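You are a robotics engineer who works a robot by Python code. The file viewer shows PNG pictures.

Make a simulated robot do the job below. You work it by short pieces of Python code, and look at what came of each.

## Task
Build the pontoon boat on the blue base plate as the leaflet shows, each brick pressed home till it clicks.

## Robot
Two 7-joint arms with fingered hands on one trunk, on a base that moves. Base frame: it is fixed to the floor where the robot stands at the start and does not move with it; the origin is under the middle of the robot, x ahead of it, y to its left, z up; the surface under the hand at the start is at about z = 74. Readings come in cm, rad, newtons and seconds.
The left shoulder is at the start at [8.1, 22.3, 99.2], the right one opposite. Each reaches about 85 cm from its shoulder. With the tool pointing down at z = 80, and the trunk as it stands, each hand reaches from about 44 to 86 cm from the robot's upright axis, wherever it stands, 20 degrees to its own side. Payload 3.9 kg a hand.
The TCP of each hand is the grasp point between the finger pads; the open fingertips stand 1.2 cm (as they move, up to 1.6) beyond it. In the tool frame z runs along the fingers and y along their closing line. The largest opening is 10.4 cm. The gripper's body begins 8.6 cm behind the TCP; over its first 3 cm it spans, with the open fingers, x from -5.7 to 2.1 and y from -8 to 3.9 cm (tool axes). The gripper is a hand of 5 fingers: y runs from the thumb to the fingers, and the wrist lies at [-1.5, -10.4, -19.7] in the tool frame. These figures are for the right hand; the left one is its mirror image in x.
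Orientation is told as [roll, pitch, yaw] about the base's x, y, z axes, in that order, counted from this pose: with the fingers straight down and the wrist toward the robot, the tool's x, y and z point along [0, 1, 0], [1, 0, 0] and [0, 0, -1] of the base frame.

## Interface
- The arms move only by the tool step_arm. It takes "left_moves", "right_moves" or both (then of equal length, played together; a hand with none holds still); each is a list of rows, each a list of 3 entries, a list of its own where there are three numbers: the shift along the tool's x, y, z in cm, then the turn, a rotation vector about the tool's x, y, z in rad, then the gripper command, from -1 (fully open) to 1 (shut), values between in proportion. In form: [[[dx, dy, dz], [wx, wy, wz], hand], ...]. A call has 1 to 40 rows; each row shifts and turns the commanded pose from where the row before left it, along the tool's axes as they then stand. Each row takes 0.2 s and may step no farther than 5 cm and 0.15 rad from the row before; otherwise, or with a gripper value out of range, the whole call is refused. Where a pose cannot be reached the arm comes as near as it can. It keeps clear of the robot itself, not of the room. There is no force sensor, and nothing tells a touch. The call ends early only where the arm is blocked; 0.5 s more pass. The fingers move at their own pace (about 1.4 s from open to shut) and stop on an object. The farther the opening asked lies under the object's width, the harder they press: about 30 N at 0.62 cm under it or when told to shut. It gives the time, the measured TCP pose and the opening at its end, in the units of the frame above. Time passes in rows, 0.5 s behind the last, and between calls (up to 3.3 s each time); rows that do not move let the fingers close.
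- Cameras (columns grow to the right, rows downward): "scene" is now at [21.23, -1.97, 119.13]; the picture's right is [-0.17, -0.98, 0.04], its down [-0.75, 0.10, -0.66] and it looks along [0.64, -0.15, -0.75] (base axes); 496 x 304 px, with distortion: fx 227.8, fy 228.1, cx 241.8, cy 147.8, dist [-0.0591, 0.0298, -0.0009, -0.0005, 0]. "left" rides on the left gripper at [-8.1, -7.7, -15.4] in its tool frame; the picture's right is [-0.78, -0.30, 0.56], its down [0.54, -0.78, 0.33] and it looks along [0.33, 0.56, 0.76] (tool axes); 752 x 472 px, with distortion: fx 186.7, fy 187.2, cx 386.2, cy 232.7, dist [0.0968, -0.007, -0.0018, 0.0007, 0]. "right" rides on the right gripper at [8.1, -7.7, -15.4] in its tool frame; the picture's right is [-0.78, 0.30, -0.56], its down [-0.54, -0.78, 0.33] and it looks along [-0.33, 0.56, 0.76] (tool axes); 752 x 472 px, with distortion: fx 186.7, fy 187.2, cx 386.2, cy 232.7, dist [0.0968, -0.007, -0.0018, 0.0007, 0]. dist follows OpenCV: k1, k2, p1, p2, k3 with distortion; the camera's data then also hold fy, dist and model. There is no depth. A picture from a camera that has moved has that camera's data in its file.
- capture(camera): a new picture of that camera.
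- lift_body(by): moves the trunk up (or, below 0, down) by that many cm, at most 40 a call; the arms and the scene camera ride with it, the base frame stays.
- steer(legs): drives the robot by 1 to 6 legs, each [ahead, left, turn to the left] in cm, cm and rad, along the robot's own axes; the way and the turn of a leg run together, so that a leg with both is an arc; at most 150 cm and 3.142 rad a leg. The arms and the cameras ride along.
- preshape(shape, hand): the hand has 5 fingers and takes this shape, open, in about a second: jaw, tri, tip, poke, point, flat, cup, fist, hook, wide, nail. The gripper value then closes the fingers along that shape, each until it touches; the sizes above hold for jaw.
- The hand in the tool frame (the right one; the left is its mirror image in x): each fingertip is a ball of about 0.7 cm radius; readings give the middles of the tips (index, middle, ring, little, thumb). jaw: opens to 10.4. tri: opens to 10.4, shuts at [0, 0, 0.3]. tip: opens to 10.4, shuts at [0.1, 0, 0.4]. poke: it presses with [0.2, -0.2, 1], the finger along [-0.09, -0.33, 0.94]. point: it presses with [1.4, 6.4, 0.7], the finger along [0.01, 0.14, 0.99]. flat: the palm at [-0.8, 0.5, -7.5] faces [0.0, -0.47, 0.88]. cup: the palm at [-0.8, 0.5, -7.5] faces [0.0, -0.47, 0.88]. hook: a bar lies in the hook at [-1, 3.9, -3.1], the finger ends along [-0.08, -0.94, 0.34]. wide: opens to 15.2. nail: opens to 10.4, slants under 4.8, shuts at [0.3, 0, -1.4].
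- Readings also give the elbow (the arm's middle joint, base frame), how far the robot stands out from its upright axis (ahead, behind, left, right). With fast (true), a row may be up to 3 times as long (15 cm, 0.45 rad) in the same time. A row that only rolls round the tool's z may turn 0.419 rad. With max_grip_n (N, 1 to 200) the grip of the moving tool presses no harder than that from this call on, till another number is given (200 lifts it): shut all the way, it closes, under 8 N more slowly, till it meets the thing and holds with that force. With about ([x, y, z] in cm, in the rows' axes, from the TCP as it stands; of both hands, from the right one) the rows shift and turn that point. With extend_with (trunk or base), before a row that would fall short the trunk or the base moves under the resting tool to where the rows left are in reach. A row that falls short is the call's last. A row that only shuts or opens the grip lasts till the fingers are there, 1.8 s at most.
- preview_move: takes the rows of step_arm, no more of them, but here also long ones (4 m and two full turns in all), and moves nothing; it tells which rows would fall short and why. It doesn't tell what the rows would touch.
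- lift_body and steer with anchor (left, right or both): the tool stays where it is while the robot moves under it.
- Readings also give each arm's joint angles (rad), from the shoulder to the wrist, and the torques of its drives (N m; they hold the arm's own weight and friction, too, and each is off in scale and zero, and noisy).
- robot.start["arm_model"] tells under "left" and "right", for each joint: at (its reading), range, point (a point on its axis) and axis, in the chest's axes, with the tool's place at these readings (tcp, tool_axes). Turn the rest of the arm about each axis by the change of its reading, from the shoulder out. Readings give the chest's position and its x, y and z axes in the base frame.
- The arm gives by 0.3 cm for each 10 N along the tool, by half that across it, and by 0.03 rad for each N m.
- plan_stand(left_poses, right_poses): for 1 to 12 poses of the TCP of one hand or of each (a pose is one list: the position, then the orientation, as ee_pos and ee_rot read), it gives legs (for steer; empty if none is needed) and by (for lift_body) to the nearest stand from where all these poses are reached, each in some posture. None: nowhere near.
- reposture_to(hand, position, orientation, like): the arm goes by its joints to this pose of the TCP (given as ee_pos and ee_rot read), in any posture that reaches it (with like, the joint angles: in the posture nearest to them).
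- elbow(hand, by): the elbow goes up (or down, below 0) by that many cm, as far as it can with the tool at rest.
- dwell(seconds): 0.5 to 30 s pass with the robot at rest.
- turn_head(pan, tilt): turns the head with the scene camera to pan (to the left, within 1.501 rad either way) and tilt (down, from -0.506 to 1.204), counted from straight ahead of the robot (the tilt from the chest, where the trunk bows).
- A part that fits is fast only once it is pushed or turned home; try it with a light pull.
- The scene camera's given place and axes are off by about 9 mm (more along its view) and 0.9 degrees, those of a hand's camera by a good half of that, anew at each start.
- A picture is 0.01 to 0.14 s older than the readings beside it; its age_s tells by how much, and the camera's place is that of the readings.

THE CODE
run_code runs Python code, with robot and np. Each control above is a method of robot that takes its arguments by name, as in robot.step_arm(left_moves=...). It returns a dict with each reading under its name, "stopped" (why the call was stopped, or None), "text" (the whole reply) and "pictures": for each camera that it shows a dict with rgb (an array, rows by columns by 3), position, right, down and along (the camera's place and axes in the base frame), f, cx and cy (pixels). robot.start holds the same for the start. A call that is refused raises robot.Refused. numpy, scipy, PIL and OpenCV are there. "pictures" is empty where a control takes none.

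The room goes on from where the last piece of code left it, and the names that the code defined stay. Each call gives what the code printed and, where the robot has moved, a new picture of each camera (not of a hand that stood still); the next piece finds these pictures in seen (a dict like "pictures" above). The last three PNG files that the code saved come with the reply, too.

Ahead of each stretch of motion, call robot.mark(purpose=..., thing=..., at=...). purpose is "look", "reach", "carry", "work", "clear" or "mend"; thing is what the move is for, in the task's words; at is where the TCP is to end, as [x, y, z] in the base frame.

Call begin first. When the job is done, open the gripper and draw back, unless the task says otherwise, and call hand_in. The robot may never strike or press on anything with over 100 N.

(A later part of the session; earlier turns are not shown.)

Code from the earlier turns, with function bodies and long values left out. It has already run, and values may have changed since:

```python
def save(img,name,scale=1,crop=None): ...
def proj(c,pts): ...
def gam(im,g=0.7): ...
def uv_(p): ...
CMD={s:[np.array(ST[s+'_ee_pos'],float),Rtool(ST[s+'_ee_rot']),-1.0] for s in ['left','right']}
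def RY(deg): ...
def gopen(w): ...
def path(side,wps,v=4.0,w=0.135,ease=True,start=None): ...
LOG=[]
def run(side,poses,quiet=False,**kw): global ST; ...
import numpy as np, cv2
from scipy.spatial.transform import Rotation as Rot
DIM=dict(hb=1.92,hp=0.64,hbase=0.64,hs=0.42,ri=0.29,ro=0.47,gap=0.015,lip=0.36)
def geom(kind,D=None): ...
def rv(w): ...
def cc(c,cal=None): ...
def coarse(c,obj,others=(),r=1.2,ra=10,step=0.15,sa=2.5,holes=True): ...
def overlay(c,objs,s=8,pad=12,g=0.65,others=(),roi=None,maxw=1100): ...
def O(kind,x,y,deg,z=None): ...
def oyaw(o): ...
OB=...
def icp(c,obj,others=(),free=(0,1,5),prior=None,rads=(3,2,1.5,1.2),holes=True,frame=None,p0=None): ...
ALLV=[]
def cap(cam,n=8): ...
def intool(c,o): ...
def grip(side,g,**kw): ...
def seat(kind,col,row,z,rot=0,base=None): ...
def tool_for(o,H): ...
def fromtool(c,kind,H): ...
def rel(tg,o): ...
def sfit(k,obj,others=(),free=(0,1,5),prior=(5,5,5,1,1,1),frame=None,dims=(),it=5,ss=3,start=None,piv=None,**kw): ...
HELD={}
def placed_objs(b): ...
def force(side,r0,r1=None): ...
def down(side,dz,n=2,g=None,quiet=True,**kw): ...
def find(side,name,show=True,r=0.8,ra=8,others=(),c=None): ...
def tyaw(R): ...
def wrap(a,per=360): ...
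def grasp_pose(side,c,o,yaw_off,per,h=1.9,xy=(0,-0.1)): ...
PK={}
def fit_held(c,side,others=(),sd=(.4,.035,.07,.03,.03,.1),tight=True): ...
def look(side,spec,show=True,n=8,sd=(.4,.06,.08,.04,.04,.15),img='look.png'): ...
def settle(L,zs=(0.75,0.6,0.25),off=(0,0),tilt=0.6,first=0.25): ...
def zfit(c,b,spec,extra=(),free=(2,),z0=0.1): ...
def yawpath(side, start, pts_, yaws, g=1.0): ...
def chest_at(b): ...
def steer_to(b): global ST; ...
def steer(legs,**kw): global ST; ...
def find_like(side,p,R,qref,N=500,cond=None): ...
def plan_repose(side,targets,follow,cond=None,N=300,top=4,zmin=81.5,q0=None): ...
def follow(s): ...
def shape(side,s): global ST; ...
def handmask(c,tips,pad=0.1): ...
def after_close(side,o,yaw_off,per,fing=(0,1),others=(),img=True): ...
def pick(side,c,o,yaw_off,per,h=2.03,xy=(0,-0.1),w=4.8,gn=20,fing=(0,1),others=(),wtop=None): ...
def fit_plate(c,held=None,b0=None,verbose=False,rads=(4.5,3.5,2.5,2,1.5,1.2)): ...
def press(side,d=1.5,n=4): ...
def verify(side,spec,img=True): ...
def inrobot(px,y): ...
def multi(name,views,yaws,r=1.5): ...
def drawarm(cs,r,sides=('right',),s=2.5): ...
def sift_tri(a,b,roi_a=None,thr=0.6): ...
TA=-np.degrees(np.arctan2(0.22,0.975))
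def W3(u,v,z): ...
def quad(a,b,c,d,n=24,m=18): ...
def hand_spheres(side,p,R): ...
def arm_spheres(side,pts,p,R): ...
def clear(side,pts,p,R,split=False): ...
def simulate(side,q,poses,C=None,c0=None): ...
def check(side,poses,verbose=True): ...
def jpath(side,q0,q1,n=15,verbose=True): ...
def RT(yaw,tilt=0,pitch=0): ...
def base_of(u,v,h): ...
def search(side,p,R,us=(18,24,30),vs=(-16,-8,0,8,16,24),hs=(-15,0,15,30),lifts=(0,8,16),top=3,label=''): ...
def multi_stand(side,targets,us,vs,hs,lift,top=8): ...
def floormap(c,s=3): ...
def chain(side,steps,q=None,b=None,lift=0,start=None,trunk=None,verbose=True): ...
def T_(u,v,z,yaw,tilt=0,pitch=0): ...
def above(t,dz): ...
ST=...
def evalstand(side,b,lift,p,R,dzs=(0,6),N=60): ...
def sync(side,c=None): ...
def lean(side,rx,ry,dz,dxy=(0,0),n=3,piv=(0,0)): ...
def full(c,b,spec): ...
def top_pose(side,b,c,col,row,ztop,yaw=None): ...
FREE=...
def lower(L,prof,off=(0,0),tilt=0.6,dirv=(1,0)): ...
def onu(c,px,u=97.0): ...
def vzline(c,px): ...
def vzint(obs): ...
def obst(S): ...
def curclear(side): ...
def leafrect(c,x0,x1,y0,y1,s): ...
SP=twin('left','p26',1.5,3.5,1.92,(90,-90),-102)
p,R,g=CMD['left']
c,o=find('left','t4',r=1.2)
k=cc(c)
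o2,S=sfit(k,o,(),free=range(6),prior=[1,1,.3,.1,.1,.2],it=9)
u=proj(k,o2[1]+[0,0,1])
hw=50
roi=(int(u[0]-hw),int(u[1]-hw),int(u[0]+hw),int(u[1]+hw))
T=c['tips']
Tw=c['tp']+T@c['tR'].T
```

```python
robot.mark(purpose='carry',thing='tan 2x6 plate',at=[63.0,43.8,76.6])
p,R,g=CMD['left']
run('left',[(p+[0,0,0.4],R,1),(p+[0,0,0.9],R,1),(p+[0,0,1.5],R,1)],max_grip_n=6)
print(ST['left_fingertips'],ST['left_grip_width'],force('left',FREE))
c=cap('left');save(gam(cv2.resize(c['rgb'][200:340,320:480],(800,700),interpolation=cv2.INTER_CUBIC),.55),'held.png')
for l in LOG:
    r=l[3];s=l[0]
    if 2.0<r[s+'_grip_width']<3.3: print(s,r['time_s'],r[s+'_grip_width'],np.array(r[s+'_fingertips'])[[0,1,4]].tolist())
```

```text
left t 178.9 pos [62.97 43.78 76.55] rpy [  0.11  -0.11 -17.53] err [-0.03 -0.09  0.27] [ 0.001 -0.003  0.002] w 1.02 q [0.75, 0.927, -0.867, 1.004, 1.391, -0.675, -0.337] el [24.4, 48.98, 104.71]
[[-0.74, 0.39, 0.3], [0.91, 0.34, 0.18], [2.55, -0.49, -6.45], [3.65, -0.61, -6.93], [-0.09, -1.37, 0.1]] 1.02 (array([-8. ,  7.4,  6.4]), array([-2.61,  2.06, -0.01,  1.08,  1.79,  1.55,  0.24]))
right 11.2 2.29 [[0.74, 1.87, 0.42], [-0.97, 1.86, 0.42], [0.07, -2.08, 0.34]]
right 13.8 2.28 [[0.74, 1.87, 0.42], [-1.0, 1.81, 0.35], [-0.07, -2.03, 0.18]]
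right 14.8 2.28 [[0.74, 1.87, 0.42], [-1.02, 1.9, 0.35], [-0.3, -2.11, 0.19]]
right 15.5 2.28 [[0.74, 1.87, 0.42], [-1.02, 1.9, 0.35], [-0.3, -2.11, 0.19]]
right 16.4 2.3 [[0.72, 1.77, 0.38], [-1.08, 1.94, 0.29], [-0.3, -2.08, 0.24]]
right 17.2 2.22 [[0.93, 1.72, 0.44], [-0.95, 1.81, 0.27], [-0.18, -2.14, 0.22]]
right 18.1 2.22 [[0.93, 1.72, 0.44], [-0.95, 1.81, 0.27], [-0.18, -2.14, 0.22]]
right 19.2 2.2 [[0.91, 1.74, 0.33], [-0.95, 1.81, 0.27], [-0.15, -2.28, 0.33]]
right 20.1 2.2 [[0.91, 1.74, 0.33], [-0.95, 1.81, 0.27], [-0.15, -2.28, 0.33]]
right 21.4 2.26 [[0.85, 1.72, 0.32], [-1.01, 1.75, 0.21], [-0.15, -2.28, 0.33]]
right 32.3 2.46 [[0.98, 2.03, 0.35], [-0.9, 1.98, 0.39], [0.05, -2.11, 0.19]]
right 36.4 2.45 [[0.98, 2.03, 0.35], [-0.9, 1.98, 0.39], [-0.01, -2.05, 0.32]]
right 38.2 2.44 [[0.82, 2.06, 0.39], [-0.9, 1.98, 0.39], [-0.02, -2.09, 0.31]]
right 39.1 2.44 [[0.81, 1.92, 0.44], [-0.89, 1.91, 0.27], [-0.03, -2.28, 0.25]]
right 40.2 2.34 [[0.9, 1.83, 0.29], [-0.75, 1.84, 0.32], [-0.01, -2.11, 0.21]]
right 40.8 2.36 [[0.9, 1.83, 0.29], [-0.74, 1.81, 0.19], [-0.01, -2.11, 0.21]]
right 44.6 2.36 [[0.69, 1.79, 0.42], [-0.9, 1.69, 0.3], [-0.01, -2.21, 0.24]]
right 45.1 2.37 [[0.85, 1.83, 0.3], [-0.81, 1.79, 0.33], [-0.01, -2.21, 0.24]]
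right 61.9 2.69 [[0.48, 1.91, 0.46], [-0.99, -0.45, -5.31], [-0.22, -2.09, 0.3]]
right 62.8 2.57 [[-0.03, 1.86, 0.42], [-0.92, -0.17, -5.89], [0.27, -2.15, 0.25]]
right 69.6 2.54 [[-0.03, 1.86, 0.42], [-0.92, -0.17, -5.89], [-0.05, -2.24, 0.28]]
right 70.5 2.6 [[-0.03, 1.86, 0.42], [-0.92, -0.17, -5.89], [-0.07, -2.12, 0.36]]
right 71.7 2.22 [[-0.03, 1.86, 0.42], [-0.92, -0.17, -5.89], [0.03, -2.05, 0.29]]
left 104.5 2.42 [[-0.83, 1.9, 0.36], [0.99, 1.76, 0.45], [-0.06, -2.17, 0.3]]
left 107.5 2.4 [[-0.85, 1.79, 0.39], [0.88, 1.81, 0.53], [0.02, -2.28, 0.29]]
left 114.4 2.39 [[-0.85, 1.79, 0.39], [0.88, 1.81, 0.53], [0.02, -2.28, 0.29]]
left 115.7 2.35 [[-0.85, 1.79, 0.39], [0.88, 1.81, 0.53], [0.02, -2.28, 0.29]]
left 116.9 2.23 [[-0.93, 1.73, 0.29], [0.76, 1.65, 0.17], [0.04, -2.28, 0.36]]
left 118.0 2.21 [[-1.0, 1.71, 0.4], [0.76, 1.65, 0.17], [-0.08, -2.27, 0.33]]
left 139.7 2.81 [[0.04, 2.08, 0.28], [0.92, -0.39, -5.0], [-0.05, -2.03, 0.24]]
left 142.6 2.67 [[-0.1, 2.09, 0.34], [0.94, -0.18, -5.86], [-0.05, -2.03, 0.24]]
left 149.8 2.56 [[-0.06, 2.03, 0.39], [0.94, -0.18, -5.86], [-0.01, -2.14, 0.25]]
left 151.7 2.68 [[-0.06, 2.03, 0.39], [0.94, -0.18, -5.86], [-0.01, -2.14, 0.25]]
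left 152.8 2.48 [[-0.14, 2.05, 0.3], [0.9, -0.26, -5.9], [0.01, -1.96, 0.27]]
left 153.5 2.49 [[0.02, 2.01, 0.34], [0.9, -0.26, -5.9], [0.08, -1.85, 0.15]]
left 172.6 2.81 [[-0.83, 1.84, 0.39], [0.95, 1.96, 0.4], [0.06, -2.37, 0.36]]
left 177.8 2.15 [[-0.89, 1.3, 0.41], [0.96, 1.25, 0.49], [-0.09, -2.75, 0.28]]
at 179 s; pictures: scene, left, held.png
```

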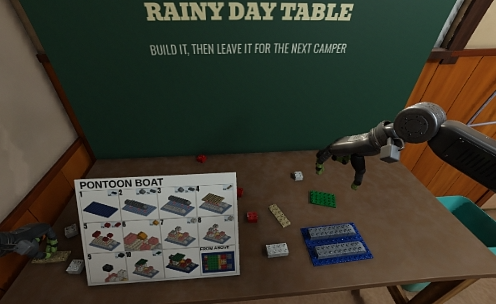

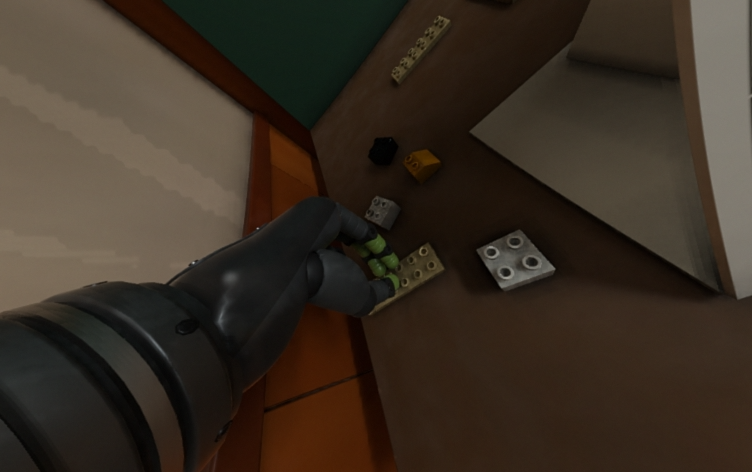

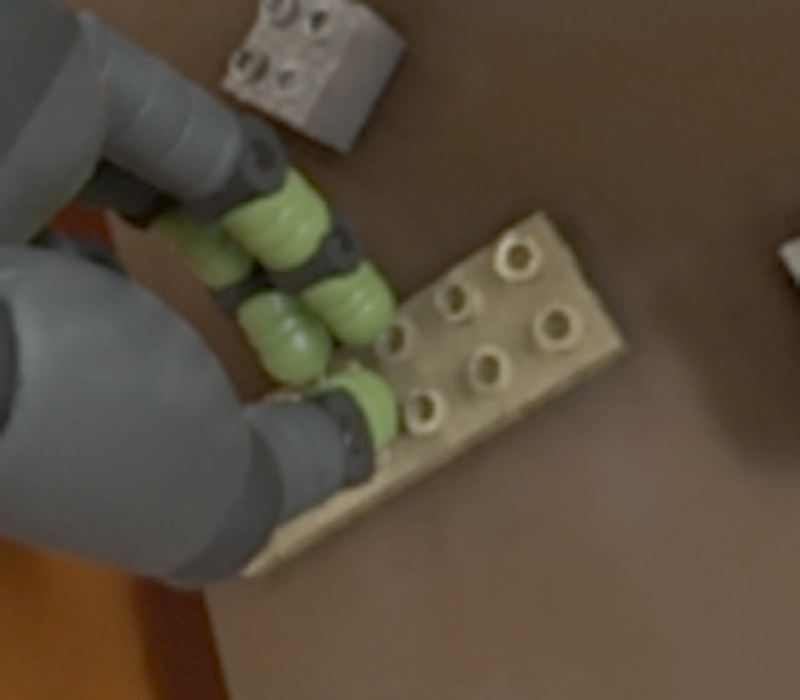

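```python
robot.mark(purpose='mend',thing='tan 2x6 plate',at=[62.3,43.9,79.0])
p,R,g=CMD['left']
pt=np.array([62.35,44.1,78.8])
run('left',path('left',[(p+[0,0,0.8],R,0.8),(pt,RY(-16),0.3)],v=2.5),max_grip_n=5)
shape('left','nail')
grip('left',gopen(4.2))
print(ST['left_fingertips'],ST['left_grip_width'])
c,o=find('left','t4',r=1.0);print(np.round(intool(c,o)[0],2))
save(gam(cv2.resize(c['rgb'][200:340,320:480],(800,700),interpolation=cv2.INTER_CUBIC),.55),'held.png')
```

```text
left t 180.2 pos [62.4  43.91 78.91] rpy [  0.06   0.   -15.7 ] err [ 0.05 -0.19  0.11] [ 0.001 -0.     0.005] w 3.4 q [0.747, 0.995, -0.869, 1.121, 1.33, -0.702, -0.199] el [23.16, 50.57, 105.81]
[[0.02, 5.88, 0.21], [0.98, -0.33, -4.41], [2.47, -0.68, -5.54], [3.62, -0.8, -6.15], [-0.03, -5.91, 0.29]] 9.88
left t 182.4 pos [62.39 43.93 78.91] rpy [  0.06   0.   -15.7 ] err [ 0.04 -0.17  0.11] [ 0.001 -0.     0.005] w 4.2 q [0.747, 0.995, -0.869, 1.121, 1.332, -0.702, -0.201] el [23.46, 50.53, 105.89]
[[-0.05, 2.79, -1.23], [0.72, -0.39, -4.75], [2.47, -0.68, -5.54], [3.62, -0.8, -6.15], [-0.1, -2.86, -1.5]] 4.2
t4 [62.13 44.09 73.96] 74.9 med 2.6 rms 0.38
[-0.01 -0.18  5.18]
at 182 s; pictures: scene, left, find.png, held.png
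```

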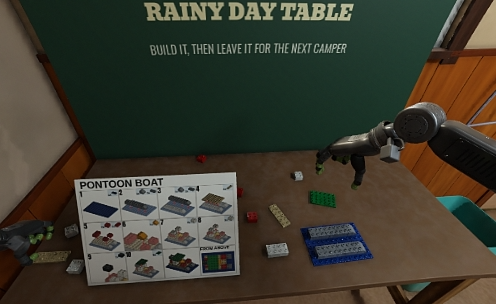

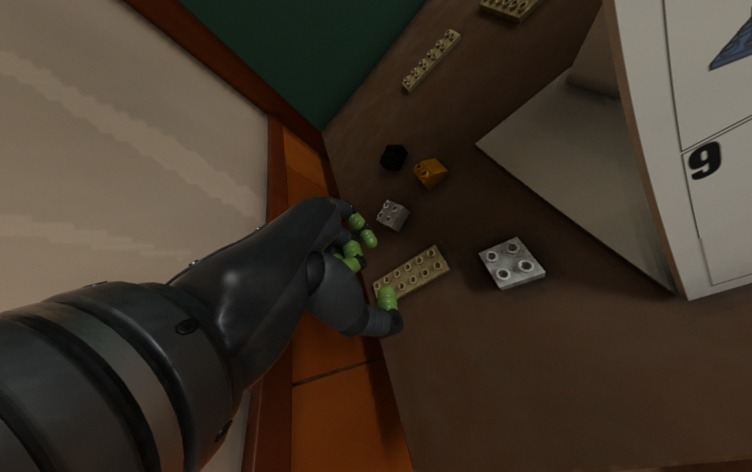

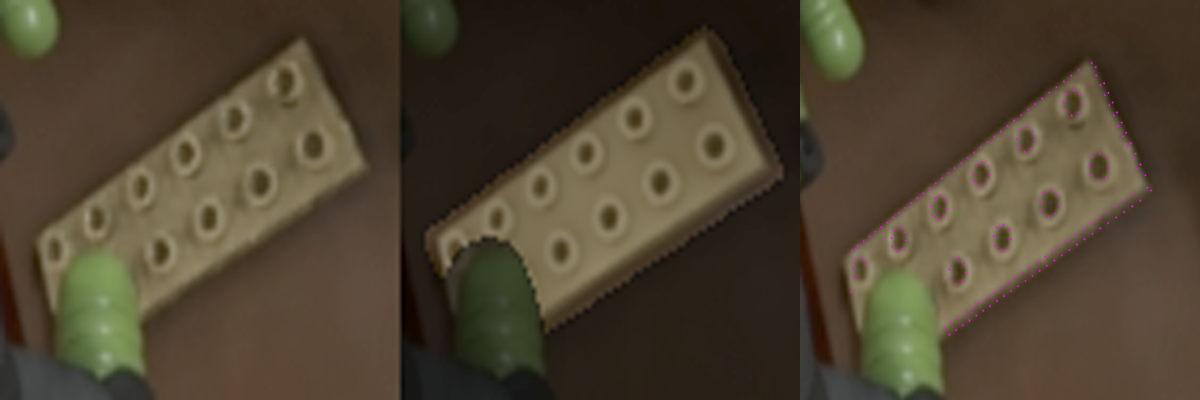

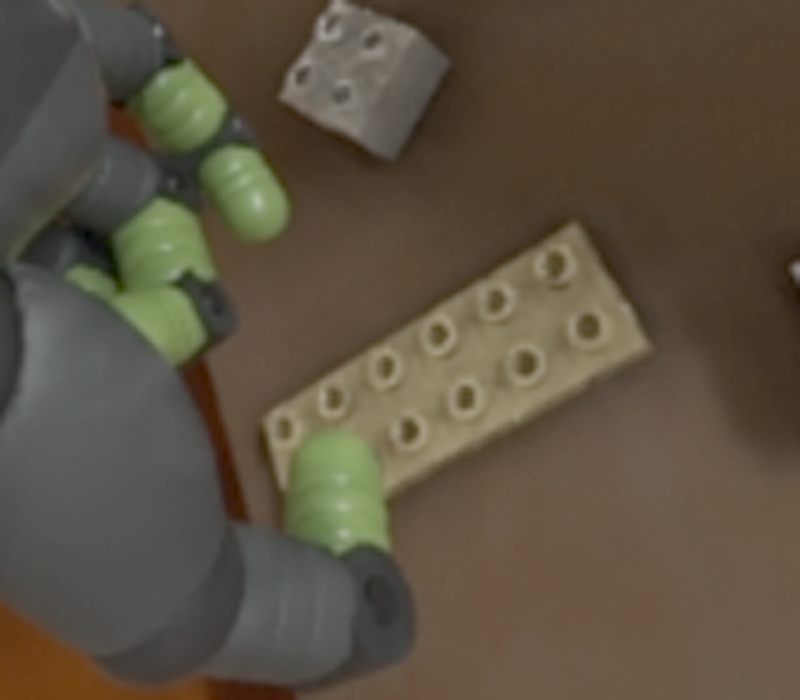

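```python
robot.mark(purpose='reach',thing='tan 2x6 plate',at=[62.2,44.0,73.5])
FREE=LOG[-1][3]
pg,Rg=grasp_pose('left',c,o,90,180,h=-0.4,xy=(-0.07,-0.03))
print(pg,tyaw(Rg),CMD['left'][0],c['tp'])
g=CMD['left'][2]
run('left',path('left',[(pg+[0,0,2.5],Rg,g),(pg,Rg,g)],v=2.0))
print(ST['left_fingertips'],ST['left_grip_width'],force('left',FREE))
c,o=find('left','t4',r=0.4);print(np.round(intool(c,o)[0],2),c['tp'])
```

```text
[62.23206773 44.20629856 73.22258759] -15.34297395809187 [62.35 44.1  78.8 ] [62.29949978 44.04348728 79.1327487 ]
left t 183.8 pos [62.27 44.06 73.58] rpy [  0.06  -0.06 -15.36] err [ 0.04 -0.15  0.36] [ 0.001 -0.001 -0.   ] w 4.18 q [0.7, 0.894, -0.857, 0.958, 1.375, -0.614, -0.33] el [24.11, 48.22, 103.49]
[[-0.05, 2.79, -1.23], [0.72, -0.39, -4.75], [2.47, -0.68, -5.54], [3.62, -0.8, -6.15], [-0.1, -2.86, -1.5]] 4.18 (array([ 1.3, -0.2, -1.7]), array([ 0.45,  0.06, -0.76, -0.02, -0.03, -0.02,  0.06]))
t4 [62.17 44.05 73.96] 75.0 med 2.6 rms 0.29
[-0.1  -0.02 -0.34] [62.20637541 44.13798081 73.61999877]
at 184 s; pictures: scene, left, find.png
```

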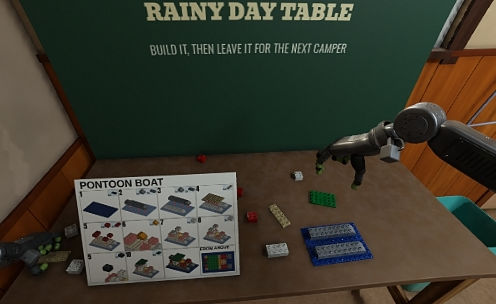

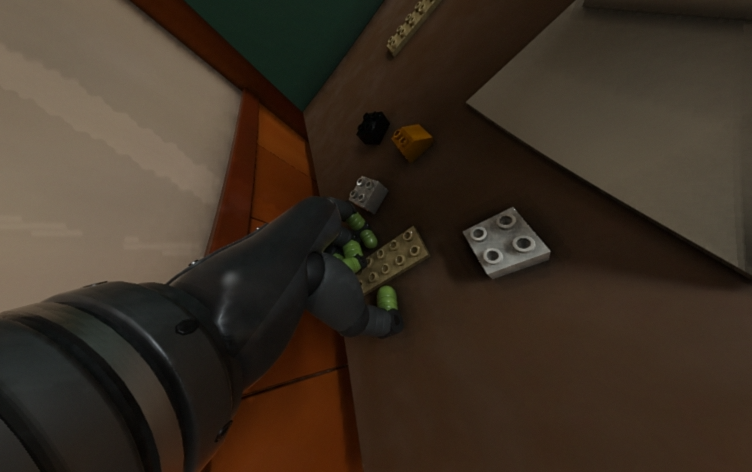

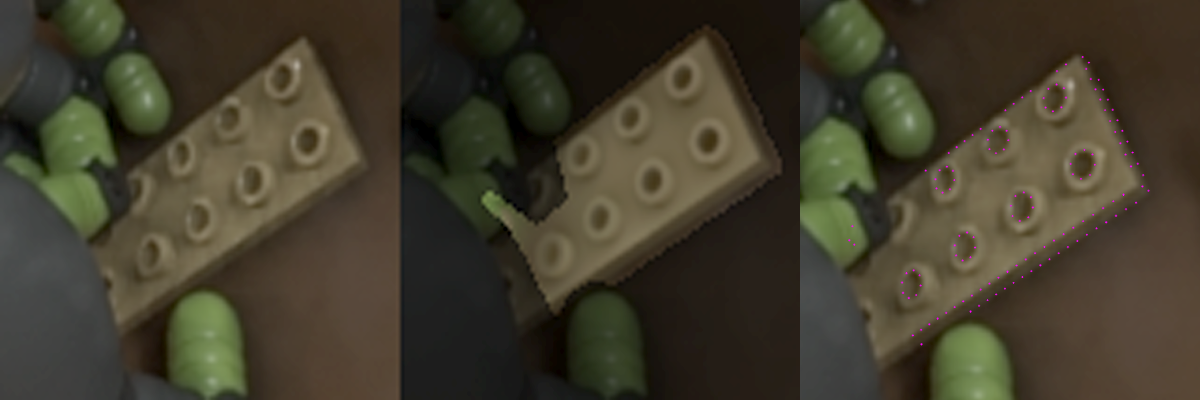

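```python
down('left',0.35,n=1,quiet=False)
print(ST['left_fingertips'],ST['left_grip_width'],force('left',FREE))
c,o=find('left','t4',r=0.2,show=False);print(np.round(intool(c,o)[0],2),c['tp'])
```

```text
left t 184.3 pos [62.29 44.06 73.34] rpy [  0.06  -0.23 -15.3 ] err [ 0.06 -0.15  0.47] [-0.    -0.004  0.001] w 4.19 q [0.698, 0.89, -0.853, 0.951, 1.379, -0.609, -0.337] el [23.73, 48.21, 103.37]
[[-0.11, 2.77, -1.4], [0.72, -0.39, -4.75], [2.47, -0.68, -5.54], [3.62, -0.8, -6.15], [-0.1, -2.86, -1.5]] 4.19 (array([ 0.2, -0.1, -4. ]), array([ 0.12,  0.1 , -0.36,  0.03,  0.07,  0.05, -0.05]))
t4 [61.98 43.96 73.94] 74.9 med 2.6 rms 0.43
[-0.17 -0.12 -0.64] [62.14694124 44.08778093 73.29274858]
at 184 s; pictures: scene
```

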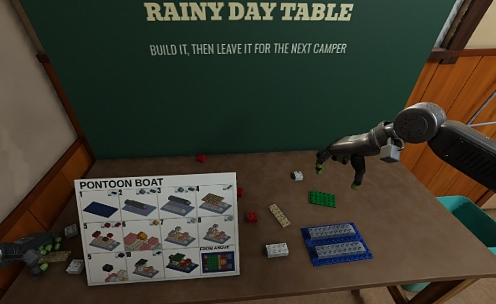

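```python
grip('left',1.0,max_grip_n=5)
print(ST['left_fingertips'],ST['left_grip_width'],force('left',FREE))
def platefit(side,o,others=(),hw=55):
    c=cap(side);k=cc(c)
    o1,s_=coarse(k,O(o[0],o[1][0],o[1][1],oyaw(o)),others,r=0.6,ra=6);o1,m=icp(k,o1,others,rads=(2,1.5,1.2))
    o2,S=sfit(k,o1,others,free=range(6),prior=[1,1,.1,.1,.1,.2],it=10)
    T=c['tips'];Tw=c['tp']+T@c['tR'].T
    print('in hand',np.round(intool(c,o2)[0],2),'tilt',np.round(np.degrees(S.y[3:5]),1),np.round(o2[1],2),'yaw',round(oyaw(o2),1),'med',round(S.med,1),'tips in plate',np.round((Tw-o2[1])@o2[2],2)[[0,4]].tolist())
    u=proj(k,o2[1]+[0,0,.5]);roi=(int(u[0]-hw),int(u[1]-hw),int(u[0]+hw),int(u[1]+hw))
    save(np.hstack([gam(cv2.resize(c['rgb'][roi[1]:roi[3],roi[0]:roi[2]],(550,550),interpolation=cv2.INTER_CUBIC),.55),cv2.resize(overlay(k,[o2],roi=roi,s=550/2/hw,g=.55),(550,550))]),'held.png')
    return c,o2
c,o2=platefit('left',OB['t4'])
```

```text
left t 185.0 pos [62.29 44.05 73.33] rpy [ -0.06  -0.23 -15.24] err [ 0.06 -0.16  0.46] [-0.002 -0.004  0.002] w 2.94 q [0.698, 0.89, -0.853, 0.951, 1.379, -0.609, -0.337] el [23.73, 48.21, 103.37]
[[-0.24, 1.99, -1.35], [0.72, -0.39, -4.75], [2.47, -0.68, -5.54], [3.62, -0.8, -6.15], [-0.2, -2.42, -1.52]] 2.94 (array([-1.6, -0.4, -2.6]), array([ 0.44,  0.07, -0.78,  0.1 , -0.07, -0.01, -0.06]))
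in hand [-0.14 -0.18 -0.44] tilt [-1.  -0.6] [61.93 44.   73.73] yaw 74.5 med 2.8 tips in plate [[-0.1, -2.19, 0.89], [-0.09, 2.22, 1.11]]
at 185 s; pictures: scene, left, held.png
```

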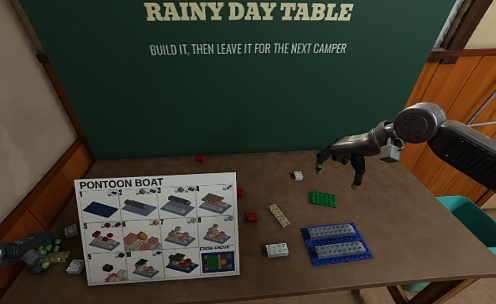

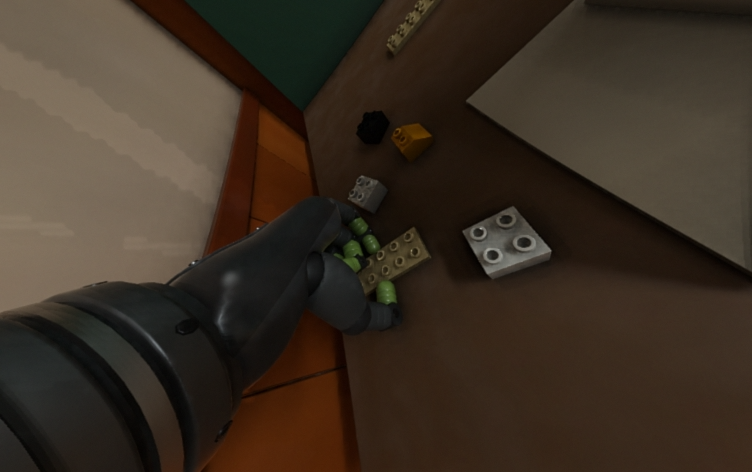

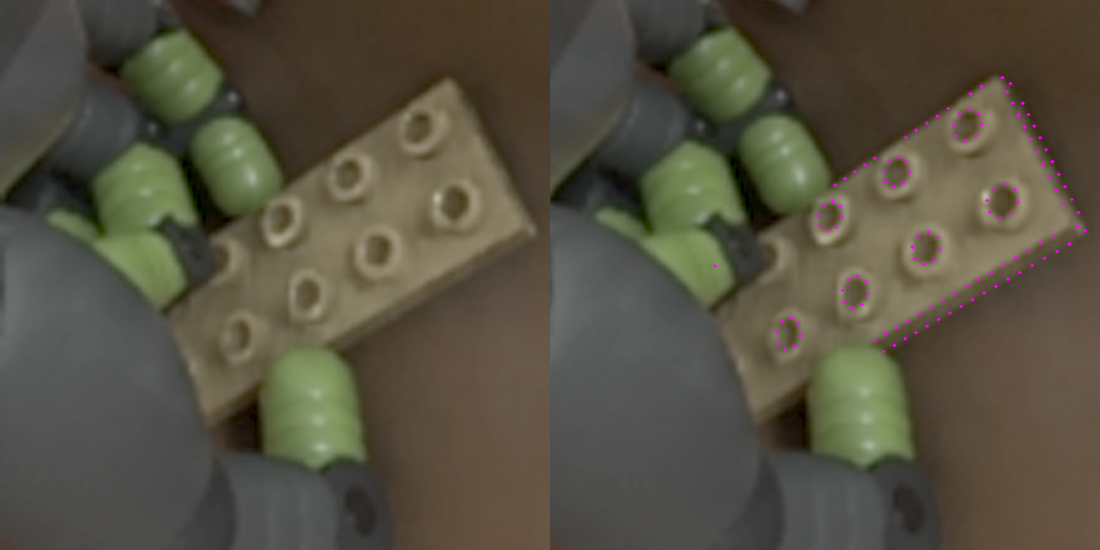

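```python
robot.mark(purpose='carry',thing='tan 2x6 plate',at=[62.3,44.1,76.2])
p,R,g=CMD['left']
run('left',[(p+[0,0,z],R,1) for z in (0.6,1.4,2.2,3.0)],max_grip_n=5)
print(ST['left_fingertips'],ST['left_grip_width'])
c=cap('left');save(gam(cv2.resize(c['rgb'][200:340,320:480],(800,700),interpolation=cv2.INTER_CUBIC),.55),'held.png')
```

```text
left t 186.4 pos [62.3  44.1  76.06] rpy [  0.11   0.06 -15.41] err [ 0.07 -0.11  0.19] [ 0.002  0.    -0.001] w 2.49 q [0.731, 0.958, -0.895, 1.049, 1.36, -0.642, -0.244] el [23.83, 49.7, 104.82]
[[-0.22, 1.94, -1.34], [0.79, -0.21, -5.6], [2.49, -0.67, -6.43], [3.59, -0.6, -6.94], [-0.15, -2.21, -1.33]] 2.49
at 186 s; pictures: scene, left, held.png
```

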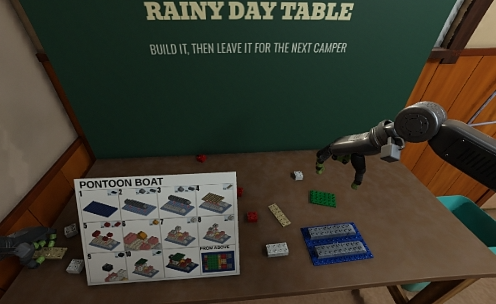

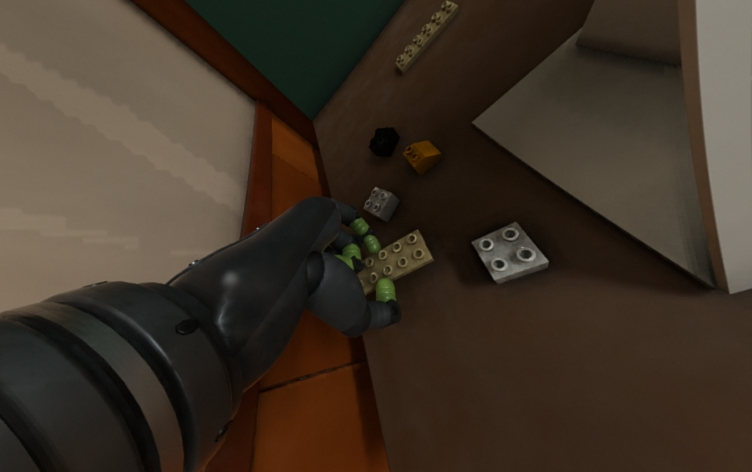

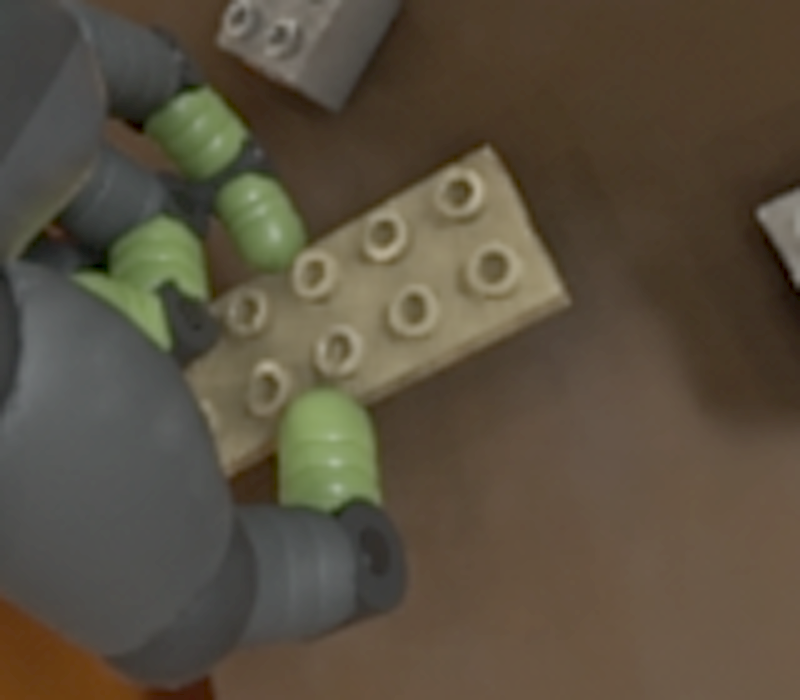

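```python
def heldplate(side,kind,H,others=(),hw=55,c=None,sd=(1,1,.15,.1,.1,.2),show=True):
    c=c or cap(side);k=cc(c);o0=fromtool(c,kind,H)
    o1,m=icp(k,o0,others,free=range(6),prior=(.5,.5,.2,.1,.1,.15),frame=c['tR'],rads=(3,2.5,2,1.5))
    o2,S=sfit(k,o0,others,free=range(6),prior=np.array(sd)/2,frame=c['tR'],it=10,start=o1)
    T=c['tips'];Tw=c['tp']+T@c['tR'].T;Hn=intool(c,o2)
    print('in hand',np.round(Hn[0],2),'normal(tool)',np.round(np.degrees(Hn[1][:2,2]),1),'long axis',np.round(Hn[1][:,0],3),np.round(o2[1],2),'med',round(S.med,1),'tips in plate',np.round((Tw-o2[1])@o2[2],2)[[0,4]].tolist())
    if show:
        u=proj(k,o2[1]+[0,0,.5]);roi=(int(u[0]-hw),int(u[1]-hw),int(u[0]+hw),int(u[1]+hw))
        save(np.hstack([gam(cv2.resize(c['rgb'][roi[1]:roi[3],roi[0]:roi[2]],(550,550),interpolation=cv2.INTER_CUBIC),.55),cv2.resize(overlay(k,[o2],roi=roi,s=550/2/hw,g=.55),(550,550))]),'held.png')
    return c,o2,Hn
cprev=[v for v in ALLV if v['cam']=='left'][-2]
H0=intool(cprev,o2)
c,o3,Hn=heldplate('left','p26',H0)
print(ST['time_s'],ST['left_fingertips'],ST['left_grip_width'])
```

```text
in hand [-0.08 -0.15 -0.27] normal(tool) [-6.1 -1. ] long axis [ 0.994  0.009 -0.106] [62.07 44.07 76.43] med 3.3 tips in plate [[-0.0, -2.11, 1.04], [0.02, 2.04, 1.1]]
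186.4 [[-0.22, 1.94, -1.34], [0.79, -0.21, -5.6], [2.49, -0.67, -6.43], [3.59, -0.6, -6.94], [-0.15, -2.21, -1.33]] 2.49
at 186 s; pictures: held.png
```

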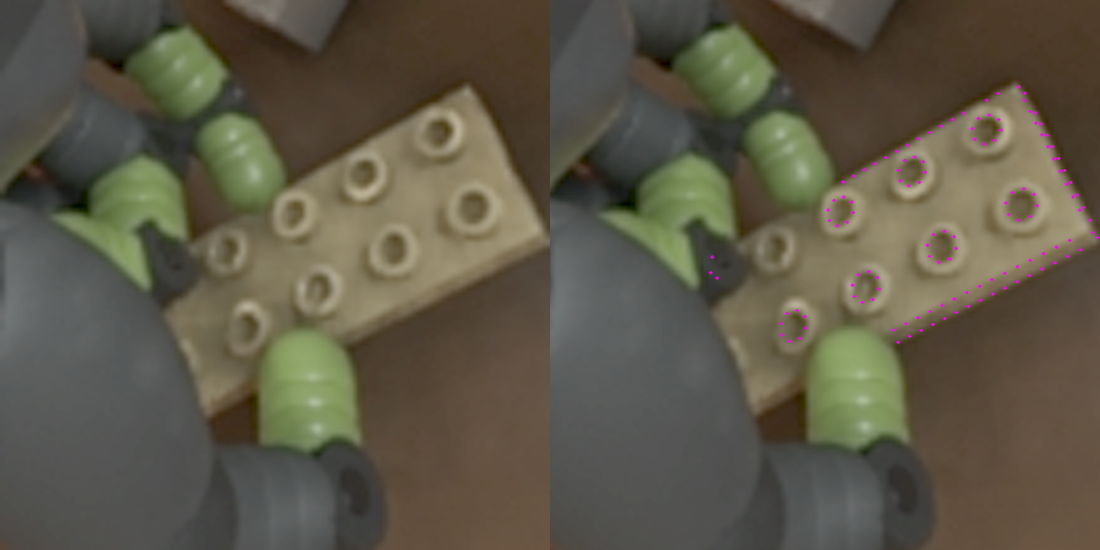

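```python
ST=robot.dwell(seconds=2)
c,o3,Hn=heldplate('left','p26',Hn)
print(ST['time_s'],ST['left_fingertips'],ST['left_grip_width'])
```

```text
in hand [-0.06 -0.11 -0.22] normal(tool) [-6.2 -1.5] long axis [ 0.994  0.009 -0.109] [62.09 44.09 76.36] med 3.2 tips in plate [[-0.02, -2.08, 1.08], [0.01, 2.07, 1.17]]
188.4 [[-0.22, 1.94, -1.34], [0.82, -0.3, -5.7], [2.5, -0.43, -6.34], [3.59, -0.6, -6.94], [-0.15, -2.21, -1.33]] 2.49
at 188 s; pictures: scene, held.png
```

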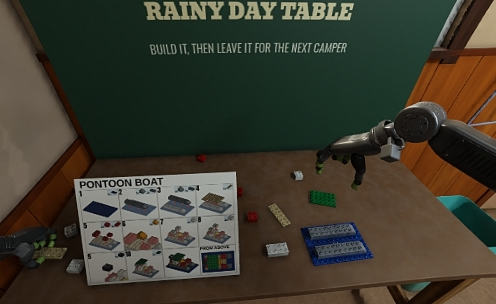

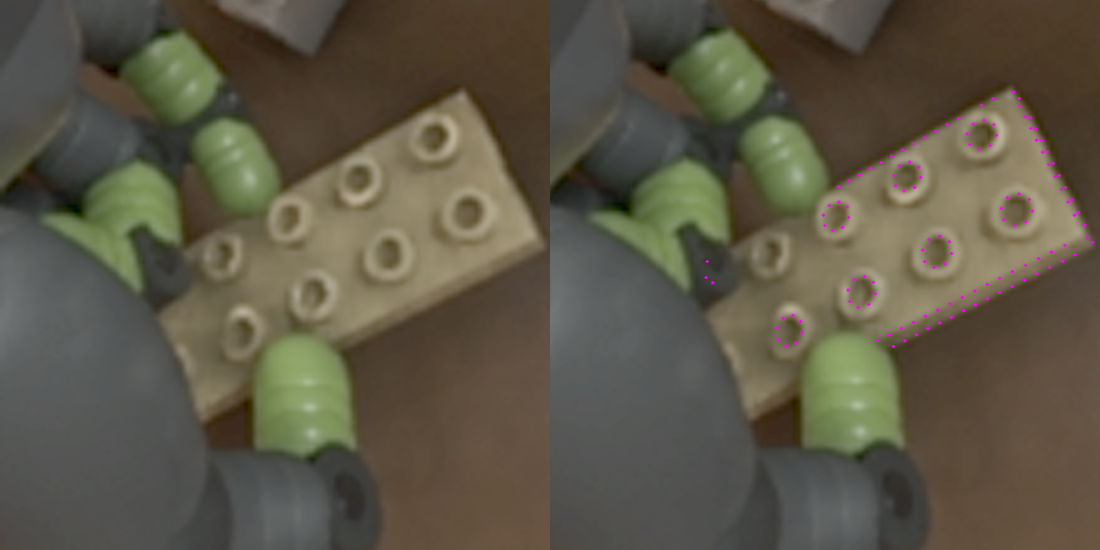

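```python
LV=[v for v in ALLV if v['cam']=='left'][-3:]
print([v['t'] for v in LV])
def shift(a,b,roi):
    A=cv2.cvtColor(np.float32(a['rgb'][roi[1]:roi[3],roi[0]:roi[2]]),cv2.COLOR_RGB2GRAY);B=cv2.cvtColor(np.float32(b['rgb'][roi[1]:roi[3],roi[0]:roi[2]]),cv2.COLOR_RGB2GRAY)
    w=np.eye(2,3,dtype=np.float32);_,w=cv2.findTransformECC(A,B,w,cv2.MOTION_TRANSLATION,(3,100,1e-6),None,1);return np.round(w[:,2],2)
for roi in [(392,228,436,270),(362,255,395,282),(372,280,400,305),(360,232,382,252)]:
    print(roi,shift(LV[0],LV[1],roi),shift(LV[1],LV[2],roi))
HELD['left']=(Hn[0],H0[1]);PK['left']=dict(H=HELD['left'],tips=c['tips'],c=c,kind='p26',fing=[0])
print(SP, H0[1].round(2))
for rot in (90,-90):
    tp=tool_for(seat('p26',1.5,3.5,1.92,rot),HELD['left']);print(rot,np.round(tp[0],2),round(tyaw(tp[1])-TA,1))
```

```text
[186.4, 186.4, 188.4]
(392, 228, 436, 270) [ 0. -0.] [ 0.02 -0.01]
(362, 255, 395, 282) [0. 0.] [0.01 0.02]
(372, 280, 400, 305) [-0.   -0.01] [-0.02  0.01]
(360, 232, 382, 252) [ 0.01 -0.  ] [-0.    0.02]
('p26', 1.5, 3.5, 1.92, 90) [[ 1.    0.01  0.01]
 [ 0.01 -1.   -0.01]
 [ 0.01  0.01 -1.  ]]
90 [ 40.6  -35.41  76.3 ] -88.9
-90 [ 40.52 -35.16  76.3 ] 91.1
at 188 s; pictures: none, as the robot has not moved
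```

```python
tp=tool_for(seat(*SP),HELD['left']);tp=(tp[0],RY(tyaw(tp[1])))
cur=(CMD['left'][0],CMD['left'][1])
steps=[('up',[above(cur,15),T_(52,50,107,-10)]),('base',(-1,-24,-12)),('down',[T_(50,-14,103,-45),T_(48,-32,90,-80),above(tp,5),above(tp,2)])]
print(chain('left',steps))
print(uv_(cur[0]),tyaw(cur[1])-TA)
```

```text
up 10 arm 5.8 hand 5.0 err 0.000 margin 0.66/0.66 [ 1.25  1.07 -0.81  1.45  1.33 -1.35  0.  ] elz 115
base (-1, -24, -12) clear 5.2 tcp uv [62.  4.] 107 yaw -27
down 17 arm 7.9 hand 4.9 err 0.000 margin 0.56/0.98 [ 0.88  0.57 -1.13  1.45  1.4  -0.98 -0.72] elz 101
([np.float64(5.210382887458598), np.float64(4.904047669220625), np.float64(9.128957772013376e-07), np.float64(0.5607656116441488)], array([ 0.87899147,  0.57404885, -1.13086368,  1.44900014,  1.39566128,
       -0.97983483, -0.71615805]))
[50.95088035 56.792196  ] -2.6276369691971073
at 188 s; pictures: none, as the robot has not moved
```

```python
robot.mark(purpose='carry',thing='tan 2x6 plate',at=[float(x) for x in np.round(tp[0],1)])
ok=run('left',path('left',[(p,R,1.0) for p,R in steps[0][1]],v=3.2),max_grip_n=5)
print(ST['left_fingertips'],ST['left_grip_width'])
c,o3,Hn=heldplate('left','p26',Hn)
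if ok and ST['left_grip_width']>2.2:
    steer([steer_to(base_of(-1,-24,-12))]);sync('left')
    print(ST['left_fingertips'],ST['left_grip_width'])
    c,o3,Hn=heldplate('left','p26',Hn)
```

```text
left t 191.1 pos [ 61.67  37.25 107.4 ] rpy [  0.06  -0.17 -22.63] err [-0.09 -0.1   0.4 ] [-0.    -0.003  0.001] w 2.5 q [1.222, 1.075, -0.784, 1.464, 1.323, -1.344, 0.005] el [26.28, 51.9, 114.95]
[[-0.3, 1.91, -1.38], [0.82, -0.3, -5.7], [2.5, -0.43, -6.34], [3.59, -0.6, -6.94], [-0.31, -2.32, -1.36]] 2.5
in hand [-0.1  -0.15 -0.24] normal(tool) [-10.8  -5.1] long axis [ 0.982 -0.031 -0.186] [ 61.43  37.16 107.58] med 4.6 tips in plate [[-0.04, -2.15, 0.97], [0.07, 2.06, 1.33]]
steer stopped: None base [ -6.8  -22.95] -25.0 uv [ -1.6 -23.9]
left t 193.7 pos [ 61.03  -9.35 107.37] rpy [  0.11  -0.23 -40.11] err [ 0.49 -0.1   0.37] [-0.001 -0.004  0.002] w 2.45 q [1.222, 1.075, -0.784, 1.464, 1.323, -1.342, 0.005] el [31.33, 15.42, 114.69]
right t 193.7 pos [ 21.34 -74.14 101.35] rpy [-0.17  0.   12.89] err [0.24 0.1  1.04] [ 0.002  0.002 -0.004] w 7.51 q [1.063, 1.279, -0.887, 1.791, 1.6, -1.134, -0.234] el [-18.42, -75.8, 115.24]
[[-0.21, 1.87, -1.29], [0.82, -0.3, -5.7], [2.5, -0.43, -6.34], [3.59, -0.6, -6.94], [-0.23, -2.21, -1.39]] 2.45
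in hand [-0.09 -0.14 -0.21] normal(tool) [-11.3  -2.6] long axis [ 0.98   0.017 -0.198] [ 60.72  -9.33 107.55] med 4.8 tips in plate [[0.13, -2.06, 0.99], [0.06, 2.01, 1.28]]
at 194 s; pictures: scene, right, left, held.png
```

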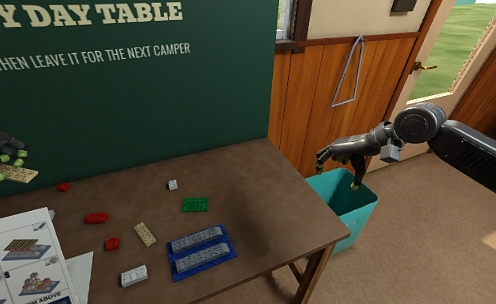

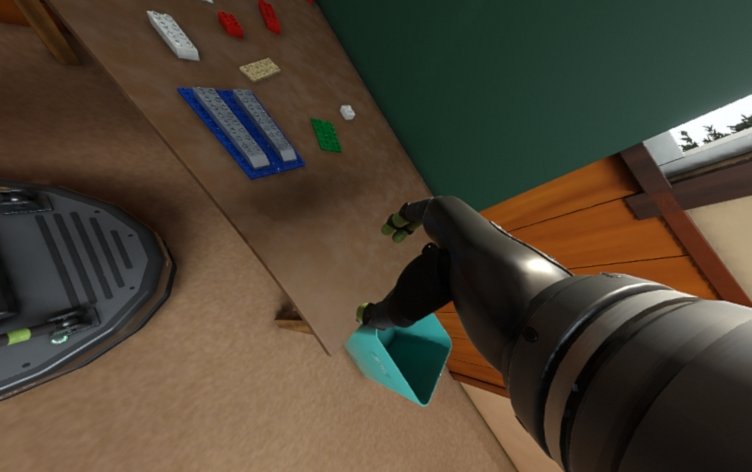

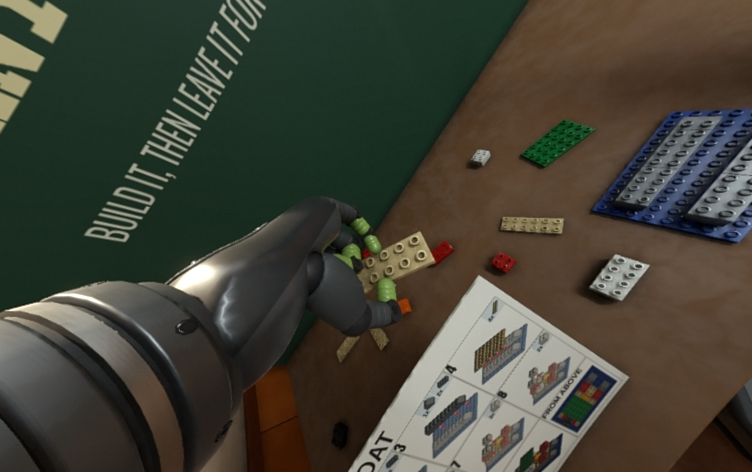

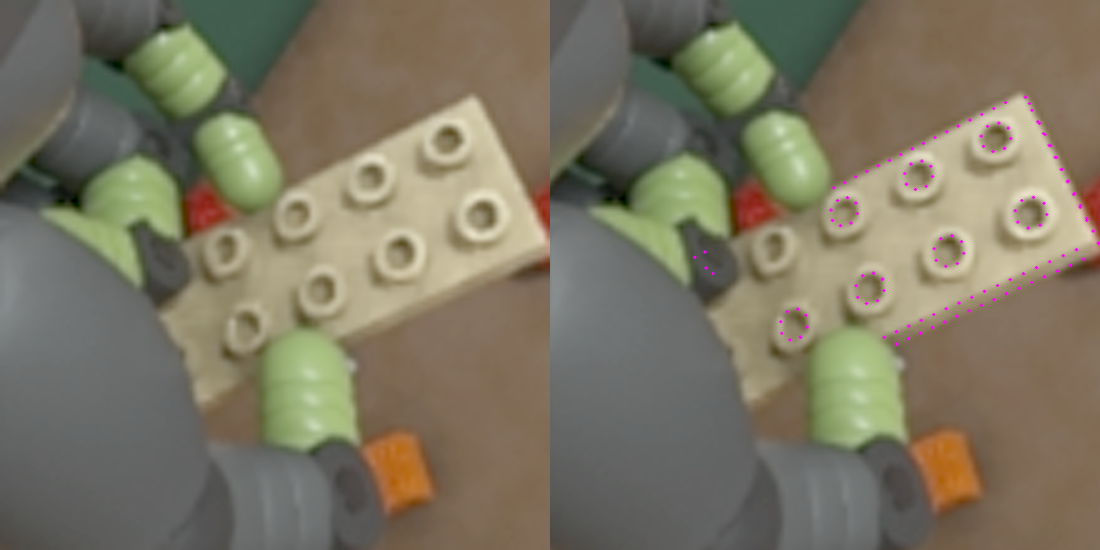

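```python
def relevel(H):
    """in-hand pose after the plate has swung level about the pinch axis"""
    R=H[1];x=R[:,0].copy();ang=np.arctan2(x[2]*np.sign(x[0]),abs(x[0]));Q=rv([0,ang,0]);piv=H[0]+R[:,2]*0.3
    return (piv+Q@(H[0]-piv),Q@R)
HL=relevel(Hn);print(np.round(HL[0],2),HL[1].round(3))
c=cap('left');b,S=fit_plate(c,fromtool(c,'p26',Hn));print(np.round(b[1],2),oyaw(b),S.med)
tp=tool_for(seat(*SP),HL);tp=(tp[0],RY(tyaw(tp[1])))
ps=path('left',[(p,R,1.0) for p,R in [T_(50,-14,102,-45),T_(48,-32,90,-80),above(tp,6),above(tp,3)]],v=3.0,w=0.11)
check('left',ps)
run('left',ps,max_grip_n=5)
print(ST['left_fingertips'],ST['left_grip_width'])
c,o3,Hn=heldplate('left','p26',Hn)
```

```text
[-0.15 -0.14 -0.2 ] [[ 1.     0.016  0.001]
 [ 0.017 -0.999 -0.046]
 [ 0.     0.046 -0.999]]
[ 39.39 -41.45  74.05] -101.7881102296768 4.667411352194751
clear arm 8.2 hand 4.7 | end arm 8.2 hand 11.4 | ikerr 0.000 margin 0.55 q end [ 0.88  0.58 -1.11  1.47  1.38 -1.   -0.69] elbow z 101
left t 198.9 pos [ 40.71 -35.28  79.54] rpy [  -0.23   -0.11 -101.01] err [0.03 0.16 0.23] [-0.001  0.004  0.   ] w 2.44 q [0.869, 0.579, -1.1, 1.468, 1.381, -1.002, -0.693] el [31.63, 2.77, 101.33]
[[-0.21, 1.87, -1.29], [0.82, -0.3, -5.7], [2.5, -0.43, -6.34], [3.59, -0.6, -6.94], [-0.23, -2.2, -1.35]] 2.44
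in hand [-0.07 -0.13 -0.14] normal(tool) [-14.6  -0.8] long axis [ 0.967 -0.02  -0.255] [ 40.51 -35.04  79.67] med 6.1 tips in plate [[0.12, -2.02, 1.12], [0.2, 2.05, 1.24]]
at 199 s; pictures: scene, left, held.png
```

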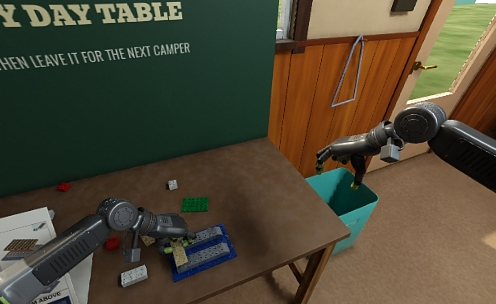

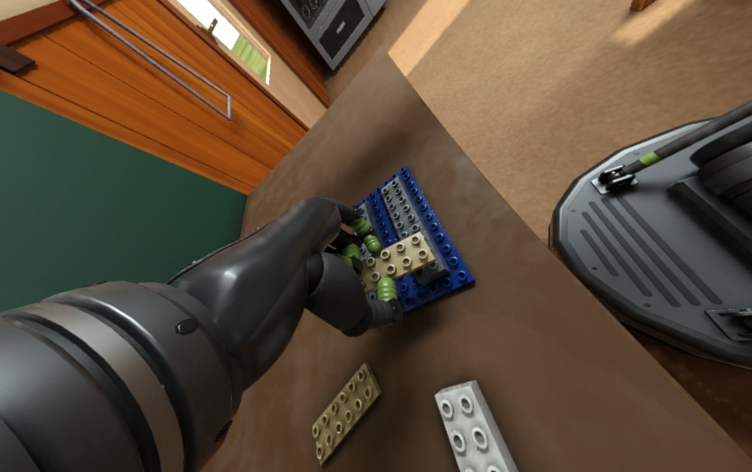

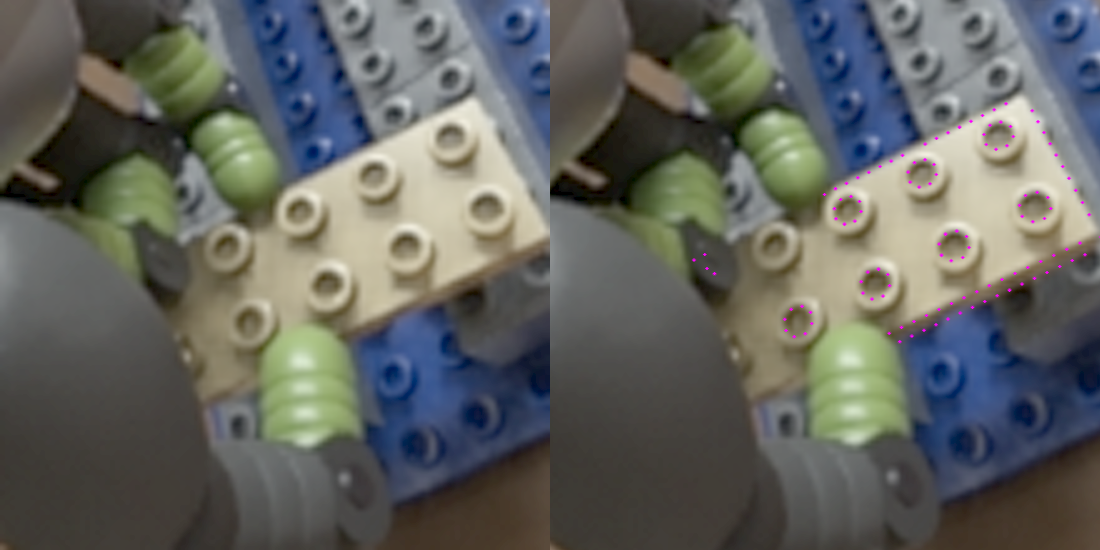

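```python
def lookp(side,spec,show=True,sd=(.5,.15,.15,.03,.15,.1),hw=66,c=None):
    c=c or cap(side);k=cc(c);kind=spec[0]
    o0=fromtool(c,kind,HELD[side]);b,S=fit_plate(c,o0);oth=[b]+placed_objs(b)
    o1,m=icp(k,o0,(),free=range(6),prior=sd,frame=c['tR'],rads=(2.5,2,1.5))
    o,Sh=sfit(k,o0,oth,free=range(6),prior=np.array(sd)/2,frame=c['tR'],it=10,start=o1)
    b,S=fit_plate(c,o);tg=seat(*spec,base=b)
    HELD[side]=intool(c,o);d,a=rel(tg,o);OB['base']=O('base',b[1][0],b[1][1],oyaw(b))
    L=dict(c=c,o=o,b=b,tg=tg,d=d,a=a,cmd=[np.copy(x) for x in CMD[side]],side=side,spec=spec);c['L']=L
    los=b[2].T@(o[1]+[0,0,.6]-cc(c)['position']);los/=-los[2];L['los']=los
    T=c['tips'];Tw=c['tp']+T@c['tR'].T
    print('offset',d,'deg',a,'los',np.round(los[:2],2),'| in hand',np.round(HELD[side][0],2),np.round(np.degrees(HELD[side][1][:2,2]),1),'med',round(Sh.med,1),'icp',np.round(rel(tg,o1)[0],2),'| plate',np.round(b[1],2),round(oyaw(b),2),round(S.med,1),'| tips in plate',np.round((Tw-o[1])@o[2],2)[[0,4]].tolist())
    if show:
        u=proj(k,o[1]+[0,0,.5]);roi=(int(u[0]-hw),int(u[1]-hw),int(u[0]+hw),int(u[1]+hw));z=560/2/hw
        im=gam(cv2.resize(c['rgb'][roi[1]:roi[3],roi[0]:roi[2]],(560,560),interpolation=cv2.INTER_CUBIC),.7)
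        save(np.hstack([im,cv2.resize(overlay(k,[o,b]+placed_objs(b),roi=roi,s=z,g=.7),(560,560))]),'look.png')
    return L
def goalp(L,dz,off=(0,0),wt=(0.5,1,1)):
    o,tg,c=L['o'],L['tg'],L['c'];w=Rot.from_matrix(tg[2]@o[2].T).as_rotvec();w=c['tR']@((c['tR'].T@w)*wt);Q=rv(w)
    pt=tg[1]+tg[2][:,2]*dz+L['b'][2]@np.array([off[0],off[1],0]);dp=pt+Q@(c['tp']-o[1])-c['tp']
    return L['cmd'][0]+dp,Q@L['cmd'][1]
HELD['left']=Hn
L=lookp('left',SP)
gp=goalp(L,1.1);ps=path('left',[gp+(1.0,)],v=2,w=0.09);check('left',ps)
```

```text
offset [ 0.098 -0.134  3.334] deg [14.77 -0.96  1.86] los [0.52 0.58] | in hand [-0.07 -0.13 -0.13] [-14.7  -0.9] med 6.1 icp [ 0.13 -0.14  3.33] | plate [ 39.36 -41.24  73.77] -101.77 4.3 | tips in plate [[0.12, -2.02, 1.12], [0.2, 2.05, 1.25]]
clear arm 5.4 hand 10.6 | end arm 5.4 hand 10.6 | ikerr 0.000 margin 0.82 q end [ 0.91  0.44 -1.08  1.11  1.62 -1.19 -0.89] elbow z 101
at 199 s; pictures: look.png
```

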